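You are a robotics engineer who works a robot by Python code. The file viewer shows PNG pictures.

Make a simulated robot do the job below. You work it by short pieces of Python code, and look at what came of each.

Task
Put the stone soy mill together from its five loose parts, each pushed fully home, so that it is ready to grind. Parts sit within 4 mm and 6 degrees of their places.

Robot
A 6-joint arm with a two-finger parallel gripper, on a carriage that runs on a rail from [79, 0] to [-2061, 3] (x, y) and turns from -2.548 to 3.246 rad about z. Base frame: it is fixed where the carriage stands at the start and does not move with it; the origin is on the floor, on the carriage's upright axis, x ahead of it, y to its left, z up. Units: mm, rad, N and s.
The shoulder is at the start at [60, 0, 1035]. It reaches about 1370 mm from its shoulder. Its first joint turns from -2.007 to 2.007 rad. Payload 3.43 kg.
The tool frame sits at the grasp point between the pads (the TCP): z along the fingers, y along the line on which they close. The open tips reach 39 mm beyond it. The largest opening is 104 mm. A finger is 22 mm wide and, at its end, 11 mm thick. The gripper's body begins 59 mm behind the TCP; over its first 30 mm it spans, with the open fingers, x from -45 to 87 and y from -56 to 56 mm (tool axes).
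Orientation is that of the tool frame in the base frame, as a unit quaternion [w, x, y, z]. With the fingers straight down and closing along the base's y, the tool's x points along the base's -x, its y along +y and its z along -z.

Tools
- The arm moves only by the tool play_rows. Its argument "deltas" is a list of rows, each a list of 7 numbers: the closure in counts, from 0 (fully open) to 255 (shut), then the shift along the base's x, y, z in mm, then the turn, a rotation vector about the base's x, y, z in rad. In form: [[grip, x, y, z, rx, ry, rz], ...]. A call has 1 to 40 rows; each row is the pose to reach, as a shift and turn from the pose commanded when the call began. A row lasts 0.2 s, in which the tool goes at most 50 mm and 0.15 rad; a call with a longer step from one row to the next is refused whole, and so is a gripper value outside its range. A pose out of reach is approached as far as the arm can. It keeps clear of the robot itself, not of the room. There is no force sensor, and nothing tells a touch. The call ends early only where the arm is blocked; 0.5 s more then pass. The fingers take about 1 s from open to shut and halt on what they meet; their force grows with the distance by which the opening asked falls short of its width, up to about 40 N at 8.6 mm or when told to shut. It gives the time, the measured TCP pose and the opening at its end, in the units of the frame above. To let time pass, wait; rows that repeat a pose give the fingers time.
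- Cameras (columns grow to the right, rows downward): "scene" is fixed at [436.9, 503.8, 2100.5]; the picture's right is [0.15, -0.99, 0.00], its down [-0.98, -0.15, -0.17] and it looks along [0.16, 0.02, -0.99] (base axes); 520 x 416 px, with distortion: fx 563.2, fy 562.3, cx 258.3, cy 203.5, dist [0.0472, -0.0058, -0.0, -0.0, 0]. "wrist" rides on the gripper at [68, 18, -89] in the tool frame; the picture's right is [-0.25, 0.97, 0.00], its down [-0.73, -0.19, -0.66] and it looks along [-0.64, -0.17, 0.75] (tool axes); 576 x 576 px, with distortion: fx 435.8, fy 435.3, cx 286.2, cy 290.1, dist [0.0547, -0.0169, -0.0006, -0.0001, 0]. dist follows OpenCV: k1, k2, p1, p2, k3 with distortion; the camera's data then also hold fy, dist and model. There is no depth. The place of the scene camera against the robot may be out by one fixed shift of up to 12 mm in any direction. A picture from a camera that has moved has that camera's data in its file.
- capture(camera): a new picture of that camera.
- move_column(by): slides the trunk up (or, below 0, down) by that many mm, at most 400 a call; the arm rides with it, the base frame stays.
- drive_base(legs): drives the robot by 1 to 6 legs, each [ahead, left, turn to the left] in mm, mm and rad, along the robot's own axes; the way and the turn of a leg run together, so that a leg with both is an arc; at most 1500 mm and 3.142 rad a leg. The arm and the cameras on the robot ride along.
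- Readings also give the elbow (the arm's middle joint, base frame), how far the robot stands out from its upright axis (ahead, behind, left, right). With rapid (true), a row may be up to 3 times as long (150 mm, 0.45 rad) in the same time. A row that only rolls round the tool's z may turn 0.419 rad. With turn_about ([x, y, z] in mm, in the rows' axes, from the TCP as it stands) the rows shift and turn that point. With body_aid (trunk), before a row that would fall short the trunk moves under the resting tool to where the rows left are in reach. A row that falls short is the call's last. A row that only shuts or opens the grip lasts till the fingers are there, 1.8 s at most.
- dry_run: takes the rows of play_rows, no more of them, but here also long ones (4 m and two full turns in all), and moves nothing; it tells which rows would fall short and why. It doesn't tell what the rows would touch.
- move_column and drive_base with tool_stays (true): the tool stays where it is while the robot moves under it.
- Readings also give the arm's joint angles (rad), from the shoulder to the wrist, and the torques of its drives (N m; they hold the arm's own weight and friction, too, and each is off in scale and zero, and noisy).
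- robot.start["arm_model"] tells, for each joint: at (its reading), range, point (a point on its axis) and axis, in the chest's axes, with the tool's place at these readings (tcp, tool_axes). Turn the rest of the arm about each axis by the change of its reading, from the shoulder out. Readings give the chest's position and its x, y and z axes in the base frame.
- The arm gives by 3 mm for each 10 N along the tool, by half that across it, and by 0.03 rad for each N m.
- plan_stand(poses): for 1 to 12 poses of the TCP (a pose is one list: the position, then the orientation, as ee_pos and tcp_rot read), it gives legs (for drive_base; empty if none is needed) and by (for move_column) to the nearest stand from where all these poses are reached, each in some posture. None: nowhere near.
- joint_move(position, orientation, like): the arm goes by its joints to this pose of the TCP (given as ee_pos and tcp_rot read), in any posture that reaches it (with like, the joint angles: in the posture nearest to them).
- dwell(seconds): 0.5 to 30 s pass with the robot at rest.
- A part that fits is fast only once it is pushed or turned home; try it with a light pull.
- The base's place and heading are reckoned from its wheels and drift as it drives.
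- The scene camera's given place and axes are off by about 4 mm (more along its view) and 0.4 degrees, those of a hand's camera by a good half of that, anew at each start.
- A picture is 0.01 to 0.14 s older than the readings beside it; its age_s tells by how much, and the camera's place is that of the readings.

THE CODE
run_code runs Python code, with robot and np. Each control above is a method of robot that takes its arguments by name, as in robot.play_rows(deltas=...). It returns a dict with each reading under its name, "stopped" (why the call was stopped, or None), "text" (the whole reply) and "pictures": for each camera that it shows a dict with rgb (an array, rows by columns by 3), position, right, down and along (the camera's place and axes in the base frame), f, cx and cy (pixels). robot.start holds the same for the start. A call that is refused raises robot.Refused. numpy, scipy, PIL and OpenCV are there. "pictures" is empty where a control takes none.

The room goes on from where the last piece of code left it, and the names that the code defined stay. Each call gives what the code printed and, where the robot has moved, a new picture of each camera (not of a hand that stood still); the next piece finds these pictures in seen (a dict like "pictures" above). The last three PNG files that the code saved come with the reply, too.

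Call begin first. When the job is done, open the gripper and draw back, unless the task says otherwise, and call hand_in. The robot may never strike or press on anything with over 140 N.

Request:
begin()

```text
The code runs in /workdir/runs/start0.
clock: 0.0
ee_pos: [790.8, -177.3, 1120.7]
tcp_rot: [-0.001, 0.0, 1.0, -0.001]
width: 103.9
joint angles: [0.237, 0.515, 0.0, 1.796, 0.0, 0.829, -0.237]
joint torques: [-0.08, -56.54, 0.09, -13.11, 0.03, 0.11, 0.09]
elbow: [430.0, -90.2, 1609.7]
trunk travel left (down, up): [-650.0, 340.0]
robot x, y, heading: [0.4, -1.9, 0.0]
stands out: [857.0, 2292.0, 397.0, 247.0]
chest position: [-0.7, -0.1, 1035.1]
chest axes: [[1.0, 0.0, 0.0], [0.0, 1.0, 0.0], [0.0, 0.0, 1.0]]
at 0 s; pictures: scene, wrist
```

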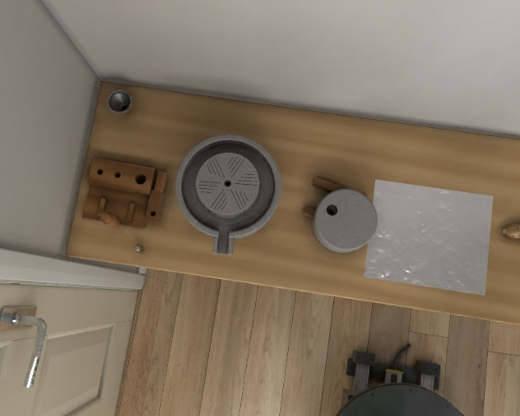

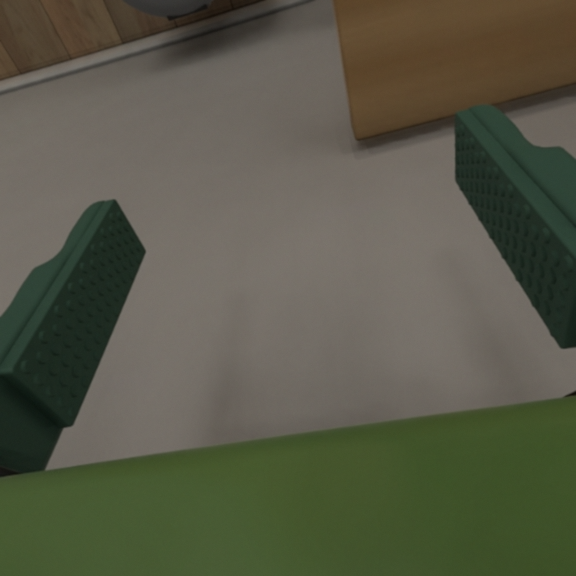

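```python
import numpy as np, cv2, os
from PIL import Image
s=robot.start
for k,v in s.items():
    if k!='pictures': print(k,':',v)
for c,p in s['pictures'].items():
    print(c,{k:(v if k!='rgb' else v.shape) for k,v in p.items()})
im=s['pictures']['scene']['rgb']
Image.fromarray(im[70:290,60:400]).resize((1360,880),Image.LANCZOS).save('a.png')
print(os.getcwd(), os.listdir('.'))
```

```text
stopped : None
text : clock: 0.0
ee_pos: [790.8, -177.3, 1120.7]
tcp_rot: [-0.001, 0.0, 1.0, -0.001]
width: 103.9
joint angles: [0.237, 0.515, 0.0, 1.796, 0.0, 0.829, -0.237]
joint torques: [-0.08, -56.54, 0.09, -13.11, 0.03, 0.11, 0.09]
elbow: [430.0, -90.2, 1609.7]
trunk travel left (down, up): [-650.0, 340.0]
robot x, y, heading: [0.4, -1.9, 0.0]
stands out: [857.0, 2292.0, 397.0, 247.0]
chest position: [-0.7, -0.1, 1035.1]
chest axes: [[1.0, 0.0, 0.0], [0.0, 1.0, 0.0], [0.0, 0.0, 1.0]]
clock : 0.0
ee_pos : [790.8, -177.3, 1120.7]
tcp_rot : [-0.001, 0.0, 1.0, -0.001]
width : 103.9
joint angles : [0.237, 0.515, 0.0, 1.796, 0.0, 0.829, -0.237]
joint torques : [-0.08, -56.54, 0.09, -13.11, 0.03, 0.11, 0.09]
elbow : [430.0, -90.2, 1609.7]
trunk travel left (down, up) : [-650.0, 340.0]
robot x, y, heading : [0.4, -1.9, 0.0]
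stands out : [857.0, 2292.0, 397.0, 247.0]
chest position : [-0.7, -0.1, 1035.1]
chest axes : [[1.0, 0.0, 0.0], [0.0, 1.0, 0.0], [0.0, 0.0, 1.0]]
arm_model : {'at': [0.23824, 0.51574, 0.0, 1.79682, 0.0, 0.82903, -0.23824], 'range': [[-1.95477, 1.95477], [-0.31416, 2.70526], [0.0, 0.0], [0.03491, 2.56563], [-2.86234, 2.86234], [-2.00713, 2.00713], [-3.00197, 3.00197]], 'point': [[60.0, 0.0, -100.0], [60.0, 0.0, 0.0], [159.2, -24.1, 180.1], [429.9, -89.8, 577.4], [565.9, -122.8, 512.1], [790.0, -177.2, 300.8], [790.0, -177.2, 230.8]], 'axis': [[0.0, 0.0, -1.0], [0.2359, 0.9718, 0.0], [0.0, 0.0, 0.0], [0.2359, 0.9718, 0.0], [0.7165, -0.174, -0.6756], [0.2359, 0.9718, 0.0], [0.0, 0.0, -1.0]], 'slides': [False, False, False, False, False, False, False], 'tcp': [790.0, -177.2, 86.3], 'tool_axes': [[-1.0, 0.0, 0.0], [0.0, 1.0, 0.0], [0.0, 0.0, -1.0]]}
scene {'position': array([ 436.9,  503.8, 2100.5]), 'right': array([ 0.1483, -0.9889,  0.    ]), 'down': array([-0.9751, -0.1462, -0.1665]), 'along': array([ 0.1646,  0.0247, -0.986 ]), 'f': 563.2, 'cx': 258.3, 'cy': 203.5, 'fy': 562.3, 'dist': array([ 0.0472, -0.0058, -0.    , -0.    ,  0.    ]), 'model': 'radial', 'age_s': 0.111, 'rgb': (416, 520, 3)}
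wrist {'position': array([ 720.9, -158.7, 1211. ]), 'right': array([ 2.536e-01,  9.673e-01, -1.000e-04]), 'down': array([ 0.7285, -0.1909,  0.6578]), 'along': array([ 0.6363, -0.1669, -0.7531]), 'f': 435.8, 'cx': 286.2, 'cy': 290.1, 'fy': 435.3, 'dist': array([ 0.0547, -0.0169, -0.0006, -0.0001,  0.    ]), 'model': 'radial', 'age_s': 0.127, 'rgb': (576, 576, 3)}
/workdir/runs/start0 ['now.json', '.link', '.new', 'a.png', '.mark', '.shown', 'printed.txt', 'pics']
at 0 s; pictures: a.png
```

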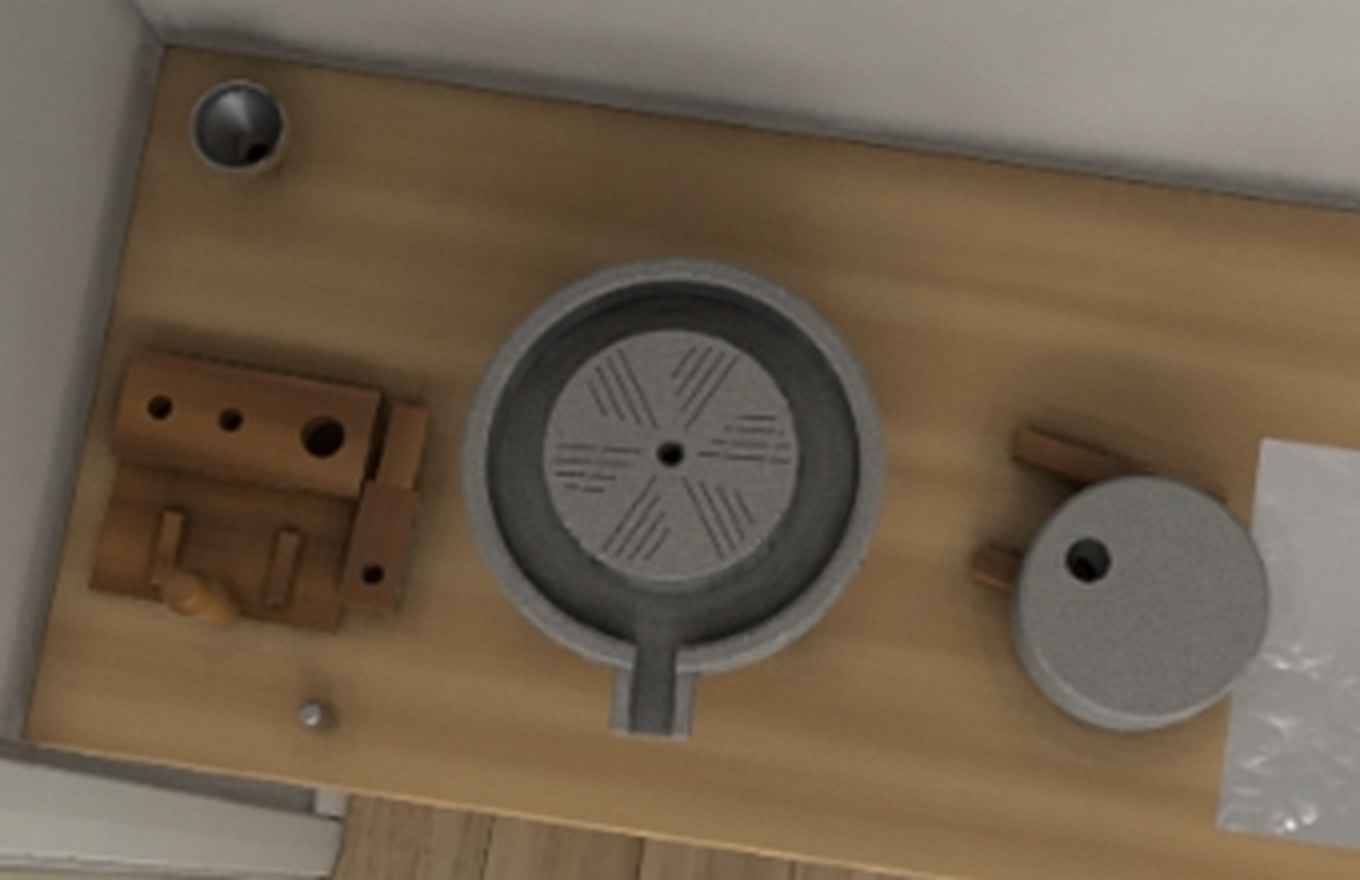

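```python
from scipy.spatial.transform import Rotation as Rot
np.set_printoptions(precision=2,suppress=True,linewidth=150)
def Kof(p): return np.array([[p['f'],0,p['cx']],[0,p.get('fy',p['f']),p['cy']],[0,0,1.]])
def Rof(p): return np.array([p['right'],p['down'],p['along']]).T
def ray(p,uv):
    n=cv2.undistortPoints(np.array(uv,float).reshape(-1,1,2),Kof(p),np.array(p['dist'],float)).reshape(-1,2)
    d=np.c_[n,np.ones(len(n))]@Rof(p).T
    d/=np.linalg.norm(d,axis=1)[:,None]
    return d[0] if np.ndim(uv)==1 else d
def onz(p,uv,z):
    d=ray(p,uv); o=np.array(p['position'])
    t=(z-o[2])/d[...,2]
    return o+d*np.array(t)[...,None]
def proj(p,X):
    X=np.array(X,float); Xc=(X.reshape(-1,3)-p['position'])@Rof(p)
    uv,_=cv2.projectPoints(Xc,np.zeros(3),np.zeros(3),Kof(p),np.array(p['dist'],float))
    uv=uv.reshape(-1,2)
    return uv[0] if X.ndim==1 else uv
def tri(obs):
    A=np.zeros((3,3));b=np.zeros(3)
    for p,uv in obs:
        d=ray(p,uv);M=np.eye(3)-np.outer(d,d);A+=M;b+=M@p['position']
    X=np.linalg.solve(A,b)
    return X,[np.round(proj(p,X)-uv,1) for p,uv in obs]
S0=s['pictures']['scene'];W0=s['pictures']['wrist']
for z in [700,750,800,850,900,950]:
    print(z,onz(S0,(100,81),z),onz(S0,(520,137),z),onz(W0,(358,140),z),onz(W0,(576,84),z), onz(S0,(66,255),z))
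print(onz(W0,(0,88),0),onz(W0,(280,8),0))
```

```text
700 [929.85 994.32 700.  ] [939.63 -94.64 700.  ] [ 944.81 -129.17  700.  ] [946.01 105.85 700.  ] [472.51 989.36 700.  ]
750 [912.25 976.81 750.  ] [921.68 -73.27 750.  ] [ 922.9  -132.06  750.  ] [923.99  79.96 750.  ] [471.24 972.03 750.  ]
800 [894.65 959.3  800.  ] [903.74 -51.91 800.  ] [ 900.99 -134.95  800.  ] [901.96  54.08 800.  ] [469.97 954.69 800.  ]
850 [877.05 941.79 850.  ] [885.79 -30.54 850.  ] [ 879.08 -137.84  850.  ] [879.93  28.19 850.  ] [468.7  937.36 850.  ]
900 [859.46 924.27 900.  ] [867.84  -9.18 900.  ] [ 857.17 -140.73  900.  ] [857.91   2.31 900.  ] [467.42 920.02 900.  ]
950 [841.86 906.76 950.  ] [849.89  12.19 950.  ] [ 835.26 -143.62  950.  ] [835.88 -23.58 950.  ] [466.15 902.69 950.  ]
[ 888.68 -964.62    0.  ] [ 896.87 -219.85    0.  ]
at 0 s; pictures: none, as the robot has not moved
```

```python
def q2R(q): return Rot.from_quat([q[1],q[2],q[3],q[0]])
def R2q(R):
    x,y,z,w=R.as_quat(); return [w,x,y,z]
RD=Rot.from_matrix(np.array([[-1,0,0],[0,1,0],[0,0,-1.]]).T)
def Rz(a): return Rot.from_rotvec([0,0,np.radians(a)])
def Ry(a): return Rot.from_rotvec([0,np.radians(a),0])
def Rx(a): return Rot.from_rotvec([np.radians(a),0,0])
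class St: pass
C=St(); C.p=np.array([790.0,-177.2,1121.0]); C.R=RD; C.g=0; C.last=s
def show(r,full=False):
    R=q2R(r['tcp_rot']); e=(R*C.R.inv()).as_rotvec()
    print('t',r['clock'],'pos',r['ee_pos'],'err',np.array(r['ee_pos'])-C.p,'rerr(deg)',np.degrees(e),'w',r['width'],'stop',r['stopped'])
    if full: print('   q',r['joint angles'],'tau',r['joint torques'],'elbow',r['elbow'],'chest',r['chest position'])
def mkrows(p,R,g,v=150,w=0.5,p0=None,R0=None,ease=True):
    p0=C.p if p0 is None else p0; R0=C.R if R0 is None else R0
    dp=np.array(p,float)-p0; rv=(R*R0.inv()).as_rotvec()
    T=max(np.linalg.norm(dp)/v,np.linalg.norm(rv)/w,0.2)
    n=int(np.ceil(T/0.2)); 
    if ease and n>=3:
        n+=1; wts=np.ones(n); wts[0]=wts[-1]=0.5
    else: wts=np.ones(n)
    f=np.cumsum(wts)/wts.sum()
    return [(p0+dp*a,Rot.from_rotvec(rv*a)*R0,g) for a in f]
def play(poses,quiet=False,full=False,**kw):
    r=None
    for i in range(0,len(poses),40):
        ch=poses[i:i+40]
        rows=[[int(round(g))]+[float(a) for a in (p-C.p)]+[float(a) for a in (R*C.R.inv()).as_rotvec()] for p,R,g in ch]
        r=robot.play_rows(deltas=rows,**kw); C.last=r
        C.p,C.R,C.g=np.array(ch[-1][0]),ch[-1][1],ch[-1][2]
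        if r['stopped']:
            show(r,True); print(r['text'])
            C.p=np.array(r['ee_pos']); C.R=q2R(r['tcp_rot'])
            raise RuntimeError('stopped')
    if not quiet: show(r,full)
    return r
def go(p=None,R=None,g=None,v=150,w=0.5,quiet=False,full=False,**kw):
    p=C.p if p is None else np.array(p,float); R=C.R if R is None else R; g=C.g if g is None else g
    return play(mkrows(p,R,g,v,w),quiet,full,**kw)
def dry(*poses):
    rows=[[0]+[float(a) for a in (np.array(p)-C.p)]+[float(a) for a in (R*C.R.inv()).as_rotvec()] for p,R in poses]
    r=robot.dry_run(deltas=rows); print(r['text']); return r
PIC={}
def cap(name,cam='wrist'):
    r=robot.capture(camera=cam); p=r['pictures'][cam]; p=dict(p); p['tcp']=np.array(C.last['ee_pos']); p['q']=C.last['tcp_rot']; PIC[name]=p; return p
def crop(p,box,fn,sc=4,gain=1.0,marks=None):
    im=p['rgb'] if isinstance(p,dict) else p
    x0,y0,x1,y1=box
    a=np.clip(im[y0:y1,x0:x1].astype(float)*gain,0,255).astype(np.uint8)
    a=cv2.resize(a,None,fx=sc,fy=sc,interpolation=cv2.INTER_CUBIC)
    step=10 if (x1-x0)<=130 else (20 if (x1-x0)<=300 else 50)
    for x in range(-(-x0//step)*step,x1,step):
        X=int((x-x0+.5)*sc); cv2.line(a,(X,0),(X,8),(255,255,0),1); cv2.putText(a,str(x),(X-12,20),0,0.4,(255,255,0),1)
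    for y in range(-(-y0//step)*step,y1,step):
        Y=int((y-y0+.5)*sc); cv2.line(a,(0,Y),(8,Y),(255,255,0),1); cv2.putText(a,str(y),(10,Y+4),0,0.4,(255,255,0),1)
    if marks is not None:
        for m in np.array(marks).reshape(-1,2):
            cv2.circle(a,(int(round((m[0]-x0+.5)*sc-.5)),int(round((m[1]-y0+.5)*sc-.5))),1,(255,0,0),-1)
    if fn: Image.fromarray(a).save(fn)
    return a
dry(([650,0,1200],RD),([500,350,1150],RD))
go([650,0,1200],v=200,full=True)
r=go([480,370,1130],v=200,full=True)
print(r.keys(), r['pictures'].keys())
p=cap('v1')
```

```text
would fall short: row 2 (row 2: the arm would meet the robot's body; short by 169.0 mm and 0.0 rad; no clear posture reaches the last pose from here; with body_aid the robot looks for a place from which the rows are in reach)
t 1.9 pos [649.3, -0.9, 1200.9] err [-0.7 -0.9  0.9] rerr(deg) [-0.23  0.11  0.  ] w 103.9 stop None
   q [-0.002, 0.255, 0.0, 2.056, -0.002, 0.829, 0.003] tau [0.12, -37.75, -0.35, -13.19, 0.05, 0.07, 0.2] elbow [279.2, 0.9, 1689.1] chest [-0.6, -0.1, 1035.1]
t 3.7 pos [559.6, 193.1, 1162.2] err [  79.6 -176.9   32.2] rerr(deg) [-0.23  0.    0.  ] w 103.9 stop None
   q [-0.372, 0.229, 0.0, 2.203, -0.003, 0.71, 0.375] tau [-0.04, -34.5, 0.35, -11.42, -0.11, 0.12, 0.31] elbow [247.2, 73.2, 1698.0] chest [-0.7, -0.3, 1035.1]
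dict_keys(['stopped', 'text', 'clock', 'ee_pos', 'tcp_rot', 'width', 'joint angles', 'joint torques', 'elbow', 'out of reach, approached as far as the arm can', "joints allow a turn about the tool's z of", 'trunk travel left (down, up)', 'robot x, y, heading', 'stands out', 'chest position', 'chest axes', 'pictures']) dict_keys([])
at 4 s; pictures: scene, wrist
```

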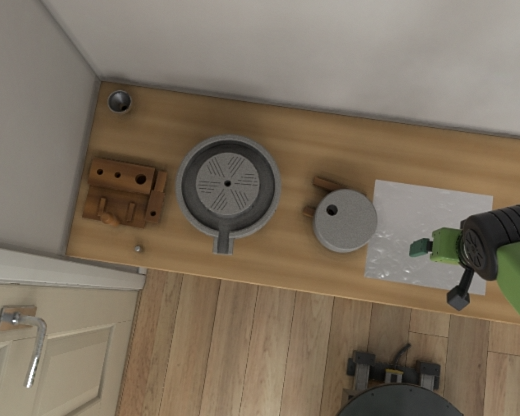

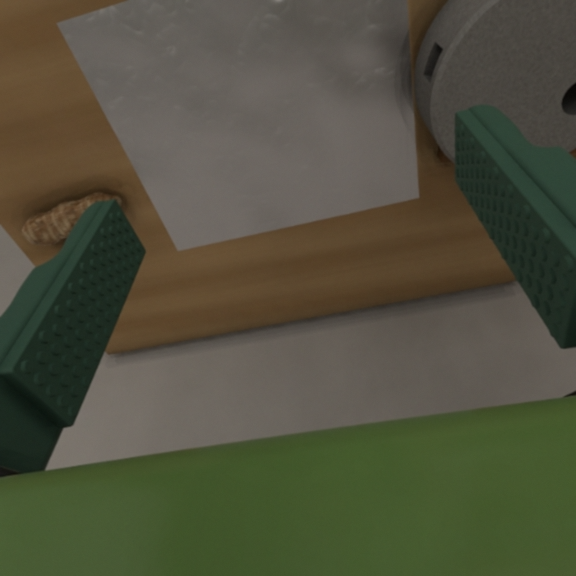

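```python
print(C.last['text'])
C.p=np.array(C.last['ee_pos']); 
def dryq(*poses):
    rows=[[0]+[float(a) for a in (np.array(p)-C.p)]+[float(a) for a in (R*C.R.inv()).as_rotvec()] for p,R in poses]
    return robot.dry_run(deltas=rows)
for P in [[600,300,1160],[650,350,1160],[600,500,1160],[680,600,1160],[680,600,950],[500,750,950],[500,750,1100],[800,880,950],[560,200,1000],[500,350,1000]]:
    print(P,dryq((P,RD))['text'])
```

```text
clock: 3.7
ee_pos: [559.6, 193.1, 1162.2]
tcp_rot: [0.0, 0.0, 1.0, -0.002]
width: 103.9
joint angles: [-0.372, 0.229, 0.0, 2.203, -0.003, 0.71, 0.375]
joint torques: [-0.04, -34.5, 0.35, -11.42, -0.11, 0.12, 0.31]
elbow: [247.2, 73.2, 1698.0]
out of reach, approached as far as the arm can: row 7 (row 7: the arm would meet the robot's body; short by 27.0 mm and 0.0 rad)
joints allow a turn about the tool's z of: [2.618, -3.316]
trunk travel left (down, up): [-650.0, 340.0]
robot x, y, heading: [0.4, -1.9, 0.0]
stands out: [632.0, 2292.0, 396.0, 247.0]
chest position: [-0.7, -0.3, 1035.1]
chest axes: [[1.0, -0.0002, 0.0], [0.0002, 1.0, 0.0002], [0.0, -0.0002, 1.0]]
[600, 300, 1160] would fall short: row 1 (row 1: the arm would meet the robot's body; short by 115.0 mm and 0.0 rad; no clear posture reaches the last pose from here; it does with the tool turned by [0.367, 0.367, 0.0] rad about the base axes; with body_aid the robot looks for a place from which the rows are in reach)
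[650, 350, 1160] would fall short: row 1 (row 1: the arm would meet the robot's body; short by 181.0 mm and 0.0 rad; no clear posture reaches the last pose from here; with body_aid the robot looks for a place from which the rows are in reach)
[600, 500, 1160] would fall short: row 1 (row 1: the arm would meet the robot's body; short by 310.0 mm and 0.0 rad; no clear posture reaches the last pose from here; with body_aid the robot looks for a place from which the rows are in reach)
[680, 600, 1160] would fall short: row 1 (row 1: the arm would meet the robot's body; short by 425.0 mm and 0.0 rad; no clear posture reaches the last pose from here; with body_aid the robot looks for a place from which the rows are in reach)
[680, 600, 950] would fall short: row 1 (row 1: the arm would meet the robot's body; short by 475.0 mm and 0.0 rad; no clear posture reaches the last pose from here; with body_aid the robot looks for a place from which the rows are in reach)
[500, 750, 950] would fall short: row 1 (row 1: the arm would meet the robot's body; short by 599.0 mm and 0.0 rad; no clear posture reaches the last pose from here; with body_aid the robot looks for a place from which the rows are in reach)
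[500, 750, 1100] would fall short: row 1 (row 1: the arm would meet the robot's body; short by 564.0 mm and 0.0 rad; no clear posture reaches the last pose from here; with body_aid the robot looks for a place from which the rows are in reach)
[800, 880, 950] would fall short: row 1 (row 1: the arm would meet the robot's body; short by 758.0 mm and 0.0 rad; no clear posture reaches the last pose from here; with body_aid the robot looks for a place from which the rows are in reach)
[560, 200, 1000] would fall short: row 1 (row 1: the arm would meet the robot's body; short by 150.0 mm and 0.0 rad; no clear posture reaches the last pose from here; it does with the tool turned by [0.0, 0.262, 0.0] rad about the base axes; with body_aid the robot looks for a place from which the rows are in reach)
[500, 350, 1000] would fall short: row 1 (row 1: the arm would meet the robot's body; short by 233.0 mm and 0.0 rad; no clear posture reaches the last pose from here; with body_aid the robot looks for a place from which the rows are in reach)
at 4 s; pictures: scene, wrist
```

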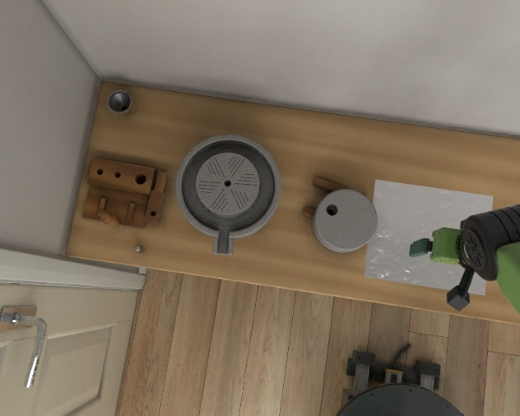

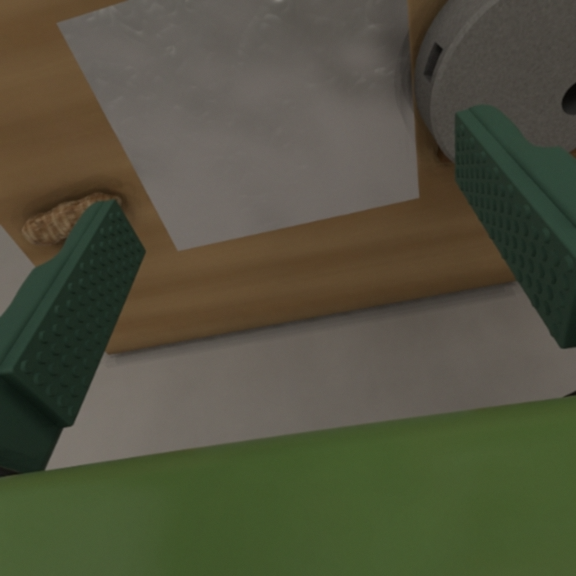

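```python
def pose(p,R): return [float(a) for a in p]+[float(a) for a in R2q(R)]
PS=[pose([620,330,900],RD),pose([680,610,950],RD),pose([500,790,880],RD),pose([840,880,900],RD),pose([620,860,900],RD),pose([680,610,1150],RD)]
r=robot.plan_stand(poses=PS); print(r['text'])
r=robot.plan_stand(poses=PS+[pose([480,370,1130],RD),pose([480,700,1130],RD)]); print(r['text'])
```

```text
legs: None
by: None
legs: None
by: None
at 4 s; pictures: scene, wrist
```

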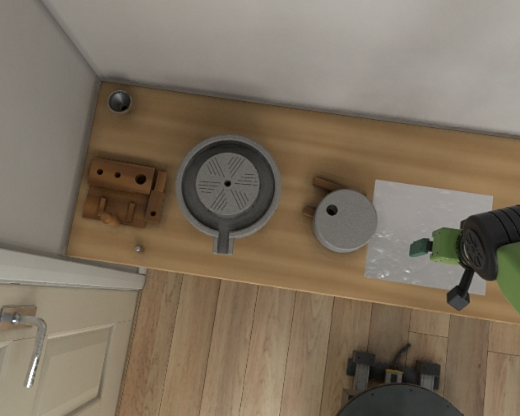

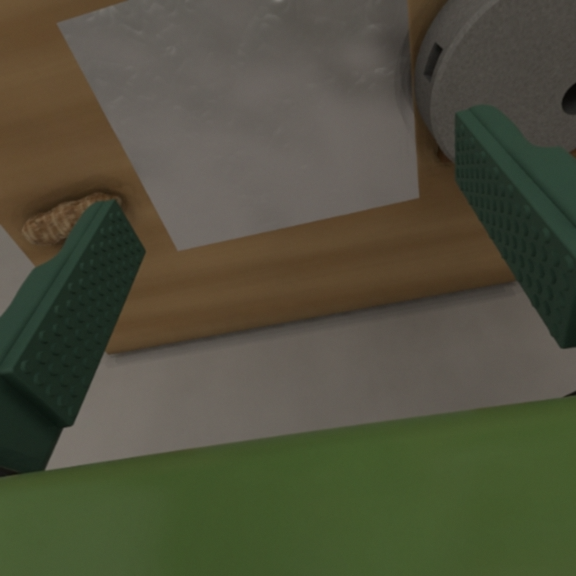

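```python
for P in PS: print(P[:3],robot.plan_stand(poses=[P])['text'].replace('\n',' '))
print(robot.plan_stand(poses=[PS[0],PS[1],PS[2],PS[4],PS[5]])['text'])
```

```text
[620.0, 330.0, 900.0] legs: [[0.0, 0.0, 0.262]] by: 0.0
[680.0, 610.0, 950.0] legs: [[0.0, 0.0, 0.524]] by: 0.0
[500.0, 790.0, 880.0] legs: [[0.0, 0.0, -0.262]] by: 0.0
[840.0, 880.0, 900.0] legs: None by: None
[620.0, 860.0, 900.0] legs: [[74.7, -0.1, 0.0], [0.0, 0.0, -0.262]] by: 0.0
[680.0, 610.0, 1150.0] legs: [[0.0, 0.0, 0.524]] by: 0.0
legs: None
by: None
at 4 s; pictures: scene, wrist
```

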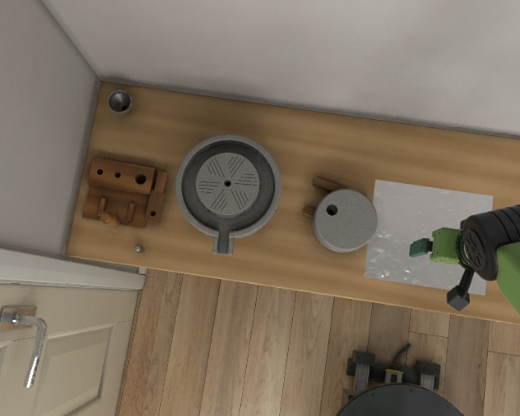

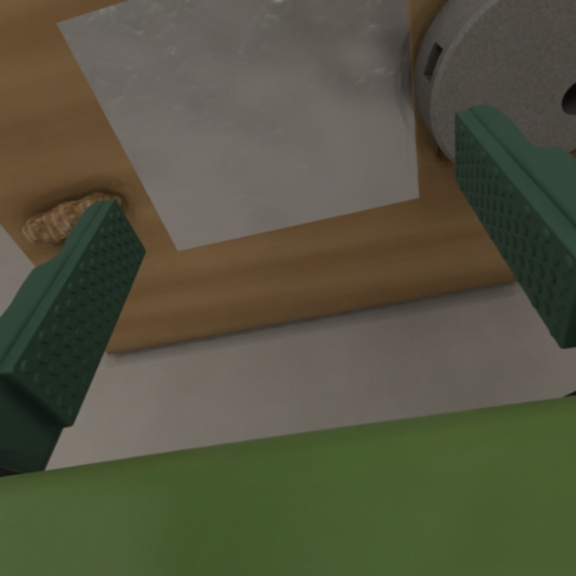

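```python
r=robot.drive_base(legs=[[65,0,0],[0,0,0.5]]); print(r['text'])
```

```text
clock: 6.2
ee_pos: [466.9, 436.7, 1164.4]
tcp_rot: [0.0, -0.244, 0.97, 0.0]
width: 103.9
joint angles: [-0.37, 0.229, 0.0, 2.203, -0.002, 0.71, 0.37]
joint torques: [0.37, -34.37, -0.3, -10.67, 0.05, -0.07, 0.09]
elbow: [247.2, 184.1, 1695.3]
trunk travel left (down, up): [-650.0, 340.0]
robot x, y, heading: [62.2, -1.5, 0.498]
stands out: [632.0, 2137.0, 1239.0, 247.0]
chest position: [64.9, 0.5, 1035.4]
chest axes: [[0.8804, 0.4742, 0.0], [-0.4742, 0.8804, 0.0], [0.0, 0.0, 1.0]]
at 6 s; pictures: scene, wrist
```

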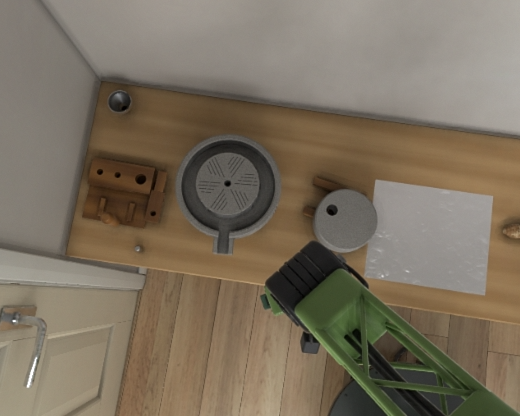

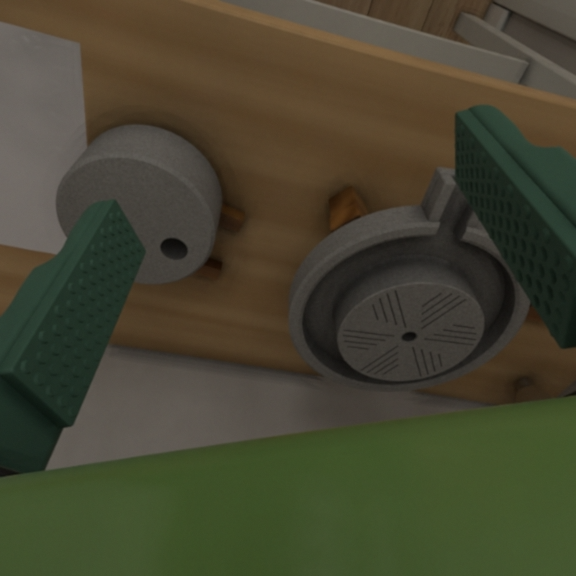

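```python
r=robot.drive_base(legs=[[0,0,0.45]],tool_stays=True); print(r['text'])
def sync(r):
    C.last=r; C.p=np.array(r['ee_pos']); C.R=q2R(r['tcp_rot'])
sync(r)
def play(poses,quiet=False,full=False,**kw):
    r=None
    for i in range(0,len(poses),40):
        ch=poses[i:i+40]
        rows=[[int(round(g))]+[float(a) for a in (p-C.p)]+[float(a) for a in (R*C.R.inv()).as_rotvec()] for p,R,g in ch]
        r=robot.play_rows(deltas=rows,**kw); C.last=r
        C.p,C.R,C.g=np.array(ch[-1][0]),ch[-1][1],ch[-1][2]
        if r['stopped'] or any('out of reach' in k for k in r.keys()):
            show(r,True); print(r['text'])
            sync(r)
            raise RuntimeError('stopped')
    if not quiet: show(r,full)
    return r
for P in [[620,330,900],[680,610,950],[500,790,880],[840,880,900],[840,880,1000],[620,860,900],[680,610,1150],[480,370,1100],[480,750,1100]]:
    print(P,dryq((P,RD))['text'])
p=cap('v2')
```

```text
clock: 10.7
ee_pos: [467.5, 436.0, 1162.3]
tcp_rot: [-0.001, -0.243, 0.97, 0.002]
width: 103.9
joint angles: [0.131, 0.223, 0.0, 2.21, 0.005, 0.707, 0.314]
joint torques: [0.64, -34.04, -0.99, -11.88, -0.03, 0.16, 0.18]
elbow: [237.1, 193.3, 1698.5]
trunk travel left (down, up): [-650.0, 340.0]
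robot x, y, heading: [67.9, 2.0, 0.939]
stands out: [653.0, 1493.0, 1986.0, 277.0]
chest position: [64.8, 0.6, 1035.4]
chest axes: [[0.5886, 0.8085, 0.0], [-0.8085, 0.5886, -0.0001], [0.0, 0.0001, 1.0]]
[620, 330, 900] would fall short: row 1 (row 1: the arm would meet the robot's body; short by 83.0 mm and 0.122 rad; no clear posture reaches the last pose from here; it does with the tool turned by [-0.262, 0.0, 0.0] rad about the base axes; with body_aid the robot looks for a place from which the rows are in reach)
[680, 610, 950] every row is in reach
[500, 790, 880] every row is in reach
[840, 880, 900] every row is in reach
[840, 880, 1000] every row is in reach
[620, 860, 900] every row is in reach
[680, 610, 1150] every row is in reach
[480, 370, 1100] every row is in reach
[480, 750, 1100] every row is in reach
at 11 s; pictures: scene, wrist
```

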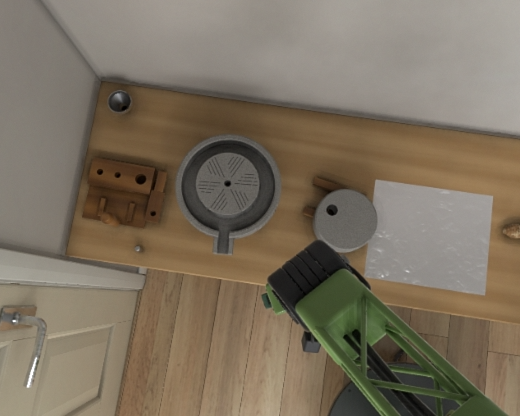

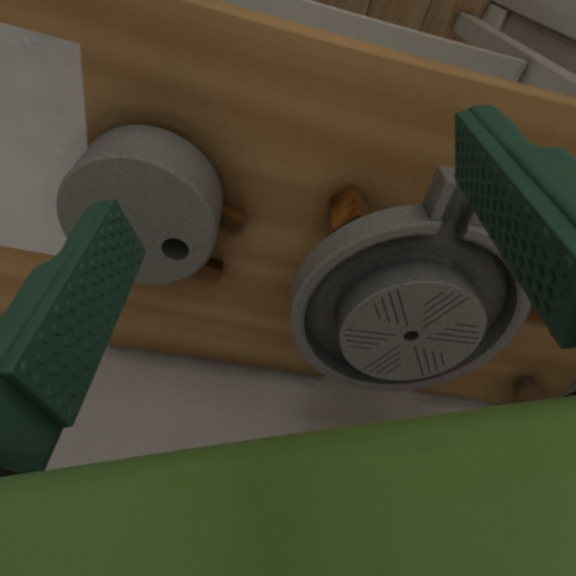

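```python
p=PIC['v2']
print(tri([(S0,(227.3,183.2)),(p,(411,335))]))
print(tri([(S0,(331.6,209.7)),(p,(175,249))]))
Rt=q2R(p['q']); camt=Rt.inv().apply(p['position']-p['tcp']); camR=Rt.inv().as_matrix()@Rof(p)
print(camt); print(np.round(camR,4))
for k in ['v1']:
    p=PIC[k];Rt=q2R(p['q']); print(Rt.inv().apply(p['position']-p['tcp']), Rt.inv().as_matrix()@Rof(p))
def aim(T,R,d,uv=(295,230)):
    n=np.array([(uv[0]-286.2)/435.8,(uv[1]-290.1)/435.3,1]); n/=np.linalg.norm(n)
    dirb=R.apply(camR@n); cam=np.array(T)-d*dirb
    return cam-R.apply(camt)
def TR(yaw,pitch=0,roll=0): return Rz(yaw)*Ry(pitch)*Rx(roll)*RD
for x in [500,550,600,650,700]:
    print(x,[ ('ok' if 'every' in dryq(([x,y,950],RD))['text'] else '--') for y in [200,250,300,350,400]])
```

```text
(array([656.69, 600.19, 977.74]), [array([ 0.2, -0.1]), array([ 0.4, -0.1])])
(array([640.98, 378.51, 936.02]), [array([0.4, 0.1]), array([1.1, 0.2])])
[ 69.21  18.52 -90.25]
[[-0.25 -0.73 -0.64]
 [ 0.97 -0.19 -0.17]
 [ 0.   -0.66  0.75]]
[ 68.6   17.44 -89.77] [[-0.25 -0.73 -0.64]
 [ 0.97 -0.19 -0.16]
 [-0.   -0.66  0.75]]
500 ['--', '--', '--', 'ok', 'ok']
550 ['--', '--', '--', 'ok', 'ok']
600 ['--', '--', '--', '--', 'ok']
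650 ['--', '--', '--', '--', 'ok']
700 ['--', '--', '--', '--', '--']
at 11 s; pictures: scene, wrist
```

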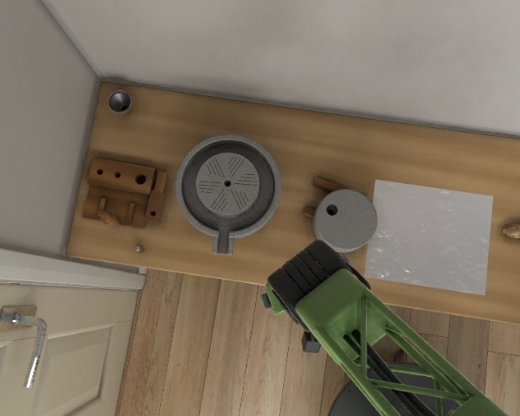

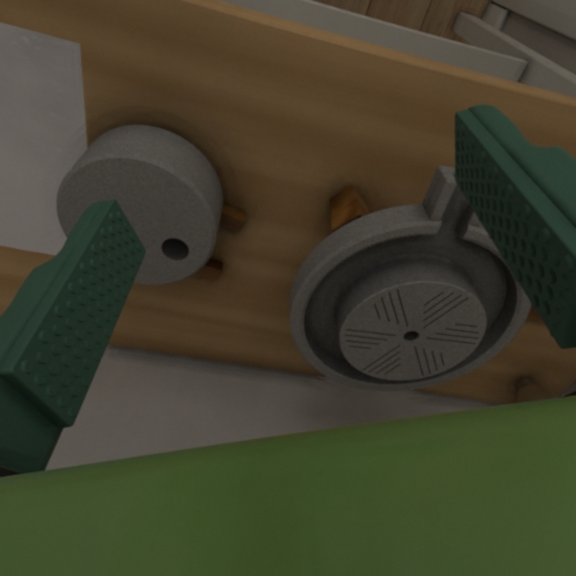

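```python
r=robot.drive_base(legs=[[0,0,-0.15]],tool_stays=True); sync(r); print(r['robot x, y, heading'],r['chest axes'],r['joint angles'])
def ok(p,R):
    t=dryq((p,R))['text']
    return True if 'every' in t else t
def mv(p,R=None,**kw):
    R=C.R if R is None else R
    o=ok(p,R)
    if o is not True:
        print('NOT REACHABLE',p,o); raise RuntimeError('unreach')
    return go(p,R,**kw)
R=TR(35,22); P=aim([620,352,936],R,260,(295,200)); print(P)
mv(P,R,full=True); p=cap('s1')
```

```text
[63.7, 2.4, 0.792] [[0.7032, 0.711, -0.0001], [-0.711, 0.7032, 0.0], [0.0001, 0.0001, 1.0]] [-0.037, 0.225, 0.0, 2.208, 0.009, 0.71, 0.333]
[ 614.49  358.96 1083.09]
t 14.8 pos [613.0, 358.7, 1084.9] err [-1.49 -0.26  1.81] rerr(deg) [0.18 0.06 0.17] w 103.9 stop None
   q [0.229, 0.485, 0.0, 2.011, -0.016, 1.028, -0.04] tau [0.43, -51.23, -0.13, -10.05, -0.13, 0.48, 0.11] elbow [412.1, 237.3, 1623.8] chest [64.7, 0.5, 1035.4]
at 15 s; pictures: scene, wrist
```

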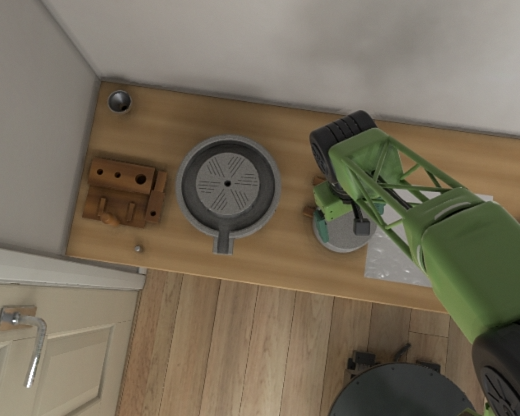

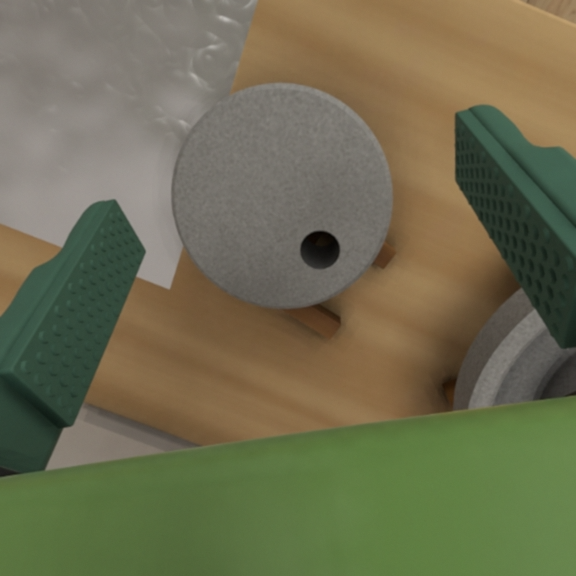

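```python
p=PIC['s1']
for uv in [(172,192),(392,200),(280,84),(285,308),(300.5,250),(340,250),(320,231),(320,269)]: print(uv,onz(p,uv,936))
R=TR(46,22); P=aim([657,600,978],R,280,(295,220)); print(P)
mv([600,450,1150],R); mv(P,R,full=True); p=cap('m1'); Image.fromarray(p['rgb']).resize((1152,1152),Image.BICUBIC).save('a.png')
R=TR(20,10); P=aim([610,810,900],R,300,(330,200)); print(P)
```

```text
(172, 192) [642.15 281.61 936.  ]
(392, 200) [598.17 402.49 936.  ]
(280, 84) [565.38 321.04 936.  ]
(285, 308) [684.61 370.32 936.  ]
(300.5, 250) [645.42 365.21 936.  ]
(340, 250) [636.28 387.17 936.  ]
(320, 231) [630.17 371.58 936.  ]
(320, 269) [651.94 380.76 936.  ]
[ 636.86  598.77 1142.83]
t 16.2 pos [599.1, 449.1, 1152.9] err [-0.9 -0.9  2.9] rerr(deg) [-0.11 -0.13  0.06] w 103.9 stop None
t 18.0 pos [635.9, 599.2, 1142.1] err [-0.96  0.43 -0.73] rerr(deg) [-0.13 -0.14 -0.04] w 103.9 stop None
   q [-0.019, 0.628, 0.0, 1.55, 0.0, 1.347, 0.009] tau [0.45, -63.78, -0.32, -13.28, 0.03, 0.64, 0.17] elbow [411.2, 365.4, 1568.4] chest [64.8, 0.4, 1035.4]
[ 566.97  783.92 1081.14]
at 18 s; pictures: scene, wrist, a.png
```

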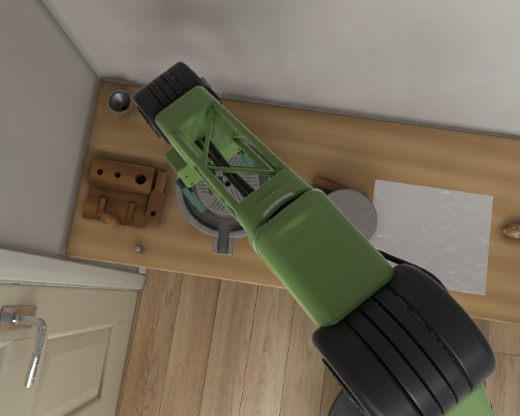

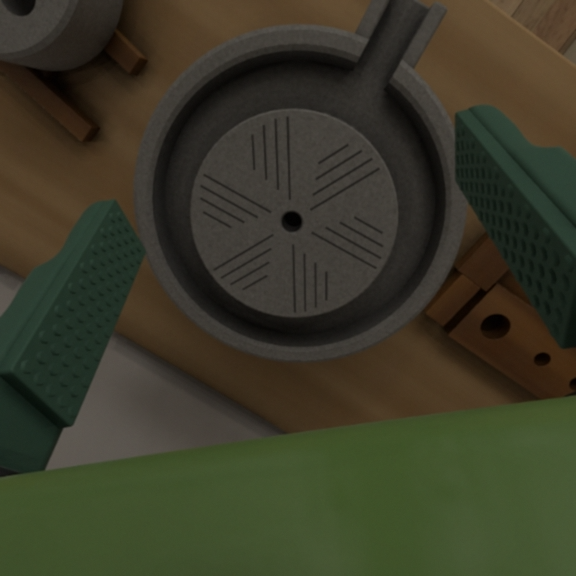

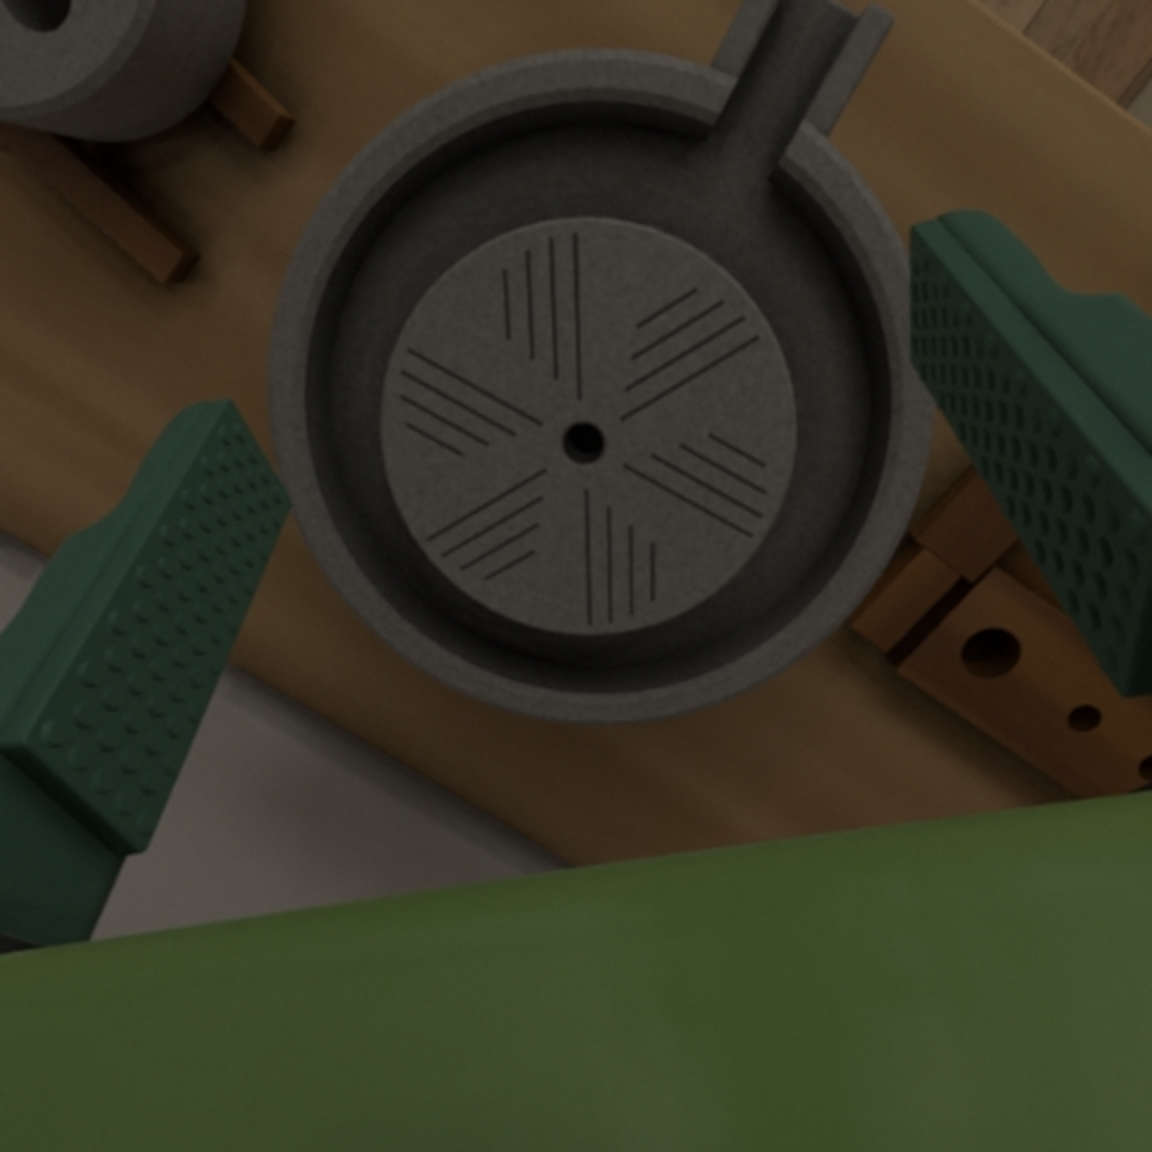

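```python
R=TR(30,12); P=aim([610,815,900],R,320,(310,200)); print(P)
mv([P[0],P[1],1140],R); mv(P,R,full=True); p=cap('r1'); crop(p,(100,0,500,400),'a.png',3,1.5)
```

```text
[ 567.88  796.13 1102.06]
t 20.0 pos [567.2, 797.8, 1140.5] err [-0.68  1.67  0.5 ] rerr(deg) [ 0.03 -0.11 -0.05] w 103.9 stop None
t 20.8 pos [566.5, 796.6, 1104.3] err [-1.38  0.47  2.24] rerr(deg) [0.12 0.03 0.04] w 103.9 stop None
   q [-0.208, 0.747, 0.0, 1.363, 0.101, 1.22, 0.429] tau [0.41, -69.93, -0.42, -13.59, -0.02, 0.17, 0.09] elbow [379.0, 466.3, 1510.1] chest [64.8, 0.3, 1035.4]
at 21 s; pictures: scene, wrist, a.png
```

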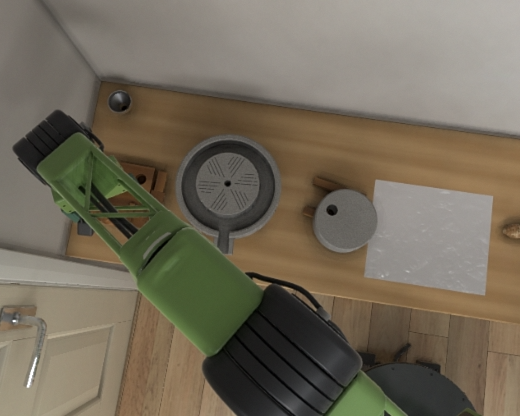

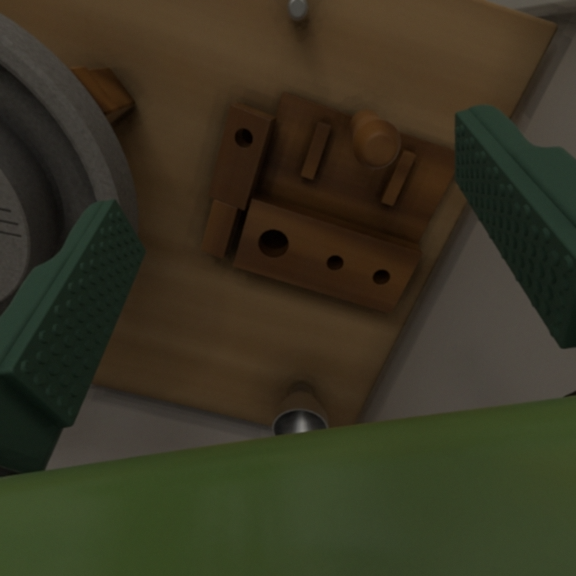

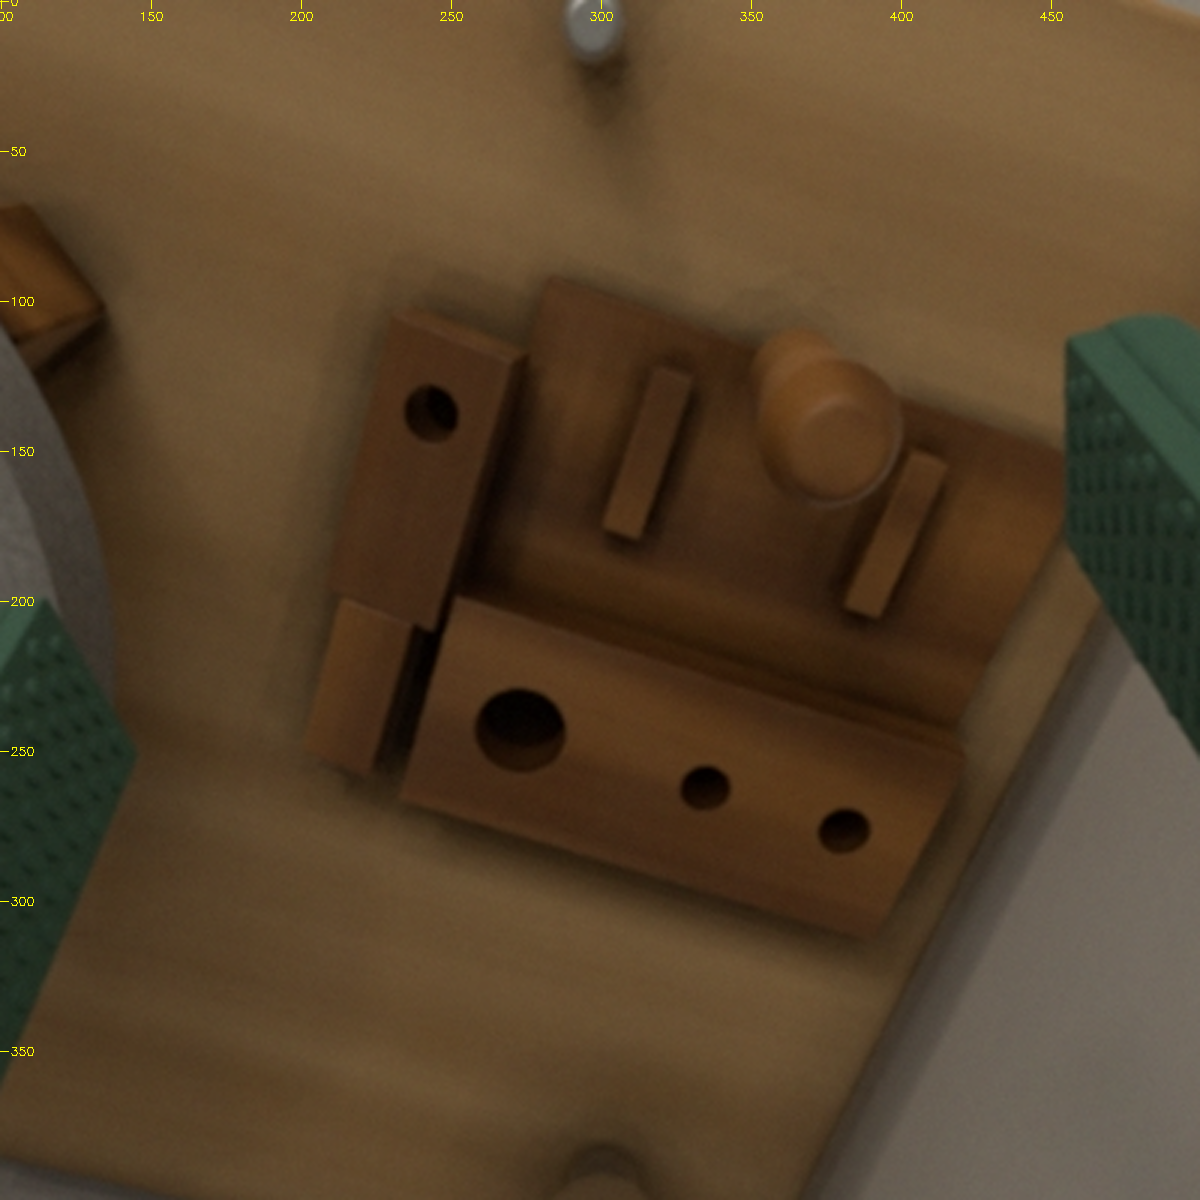

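```python
R=TR(35,-22); P=aim([570,810,880],R,290,(300,250)); print(P)
mv([450,700,1100],TR(35,0)); mv(P,R,full=True); p=cap('r2'); crop(p,(100,50,500,450),'a.png',3,1.5)
```

```text
[442.73 739.98 977.72]
t 22.7 pos [447.7, 700.3, 1100.7] err [-2.3  0.3  0.7] rerr(deg) [ 0.07 -0.22 -0.2 ] w 103.9 stop None
NOT REACHABLE [442.73 739.98 977.72] would fall short: row 1 (row 1: the arm would meet the robot's body; short by 26.0 mm and 0.07 rad; no clear posture reaches the last pose from here; it does with the tool turned by [-0.157, 0.209, 0.0] rad about the base axes; with body_aid the robot looks for a place from which the rows are in reach)
Traceback (most recent call last):
  File "code13", line 3, in <module>
    mv([450,700,1100],TR(35,0)); mv(P,R,full=True); p=cap('r2'); crop(p,(100,50,500,450),'a.png',3,1.5)
                                 ~~^^^^^^^^^^^^^^^
  File "code10", line 11, in mv
    print('NOT REACHABLE',p,o); raise RuntimeError('unreach')
                                ^^^^^^^^^^^^^^^^^^^^^^^^^^^^^
RuntimeError: unreach
at 23 s; pictures: scene, wrist
```

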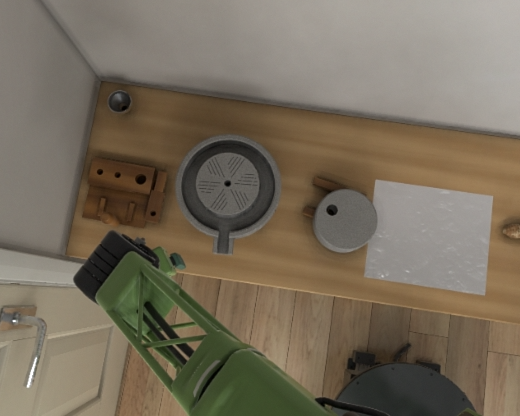

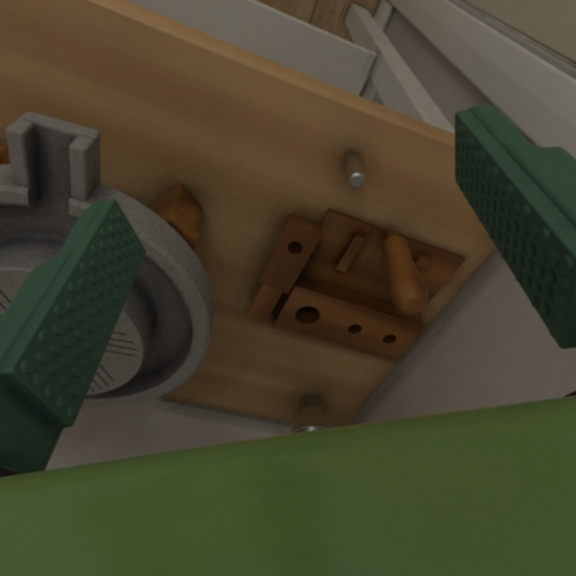

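```python
p=cap('r3'); crop(p,(200,100,500,400),'b.png',4,1.5)
def j1(P,R):
    W=np.array(P)-R.apply([0,0,214.5]); ch=np.array(C.last['chest position']); ax=np.array(C.last['chest axes'])[0]
    sh=ch+60*ax; d=W-sh
    return round(float(np.arctan2(ax[1],ax[0])-np.arctan2(d[1],d[0])),3), round(float(np.linalg.norm(d))),W
R=TR(55,-22); P=aim([565,810,880],R,280,(300,250)); print(P,j1(P,R))
mv(P,R,full=True); p=cap('r2'); crop(p,(100,50,500,450),'a.png',3,1.5)
```

```text
[475.11 706.85 972.36] (-0.286, 693, array([ 429.02,  641.02, 1171.24]))
t 24.8 pos [474.2, 707.9, 973.9] err [-0.91  1.05  1.54] rerr(deg) [ 0.06  0.22 -0.26] w 103.9 stop None
   q [-0.286, 0.623, 0.0, 2.075, -0.588, 0.075, 0.7] tau [-0.22, -58.62, 0.28, -8.22, 0.06, -0.47, 0.13] elbow [316.9, 429.0, 1569.4] chest [64.9, 0.5, 1035.4]
at 25 s; pictures: scene, wrist, b.png, a.png
```

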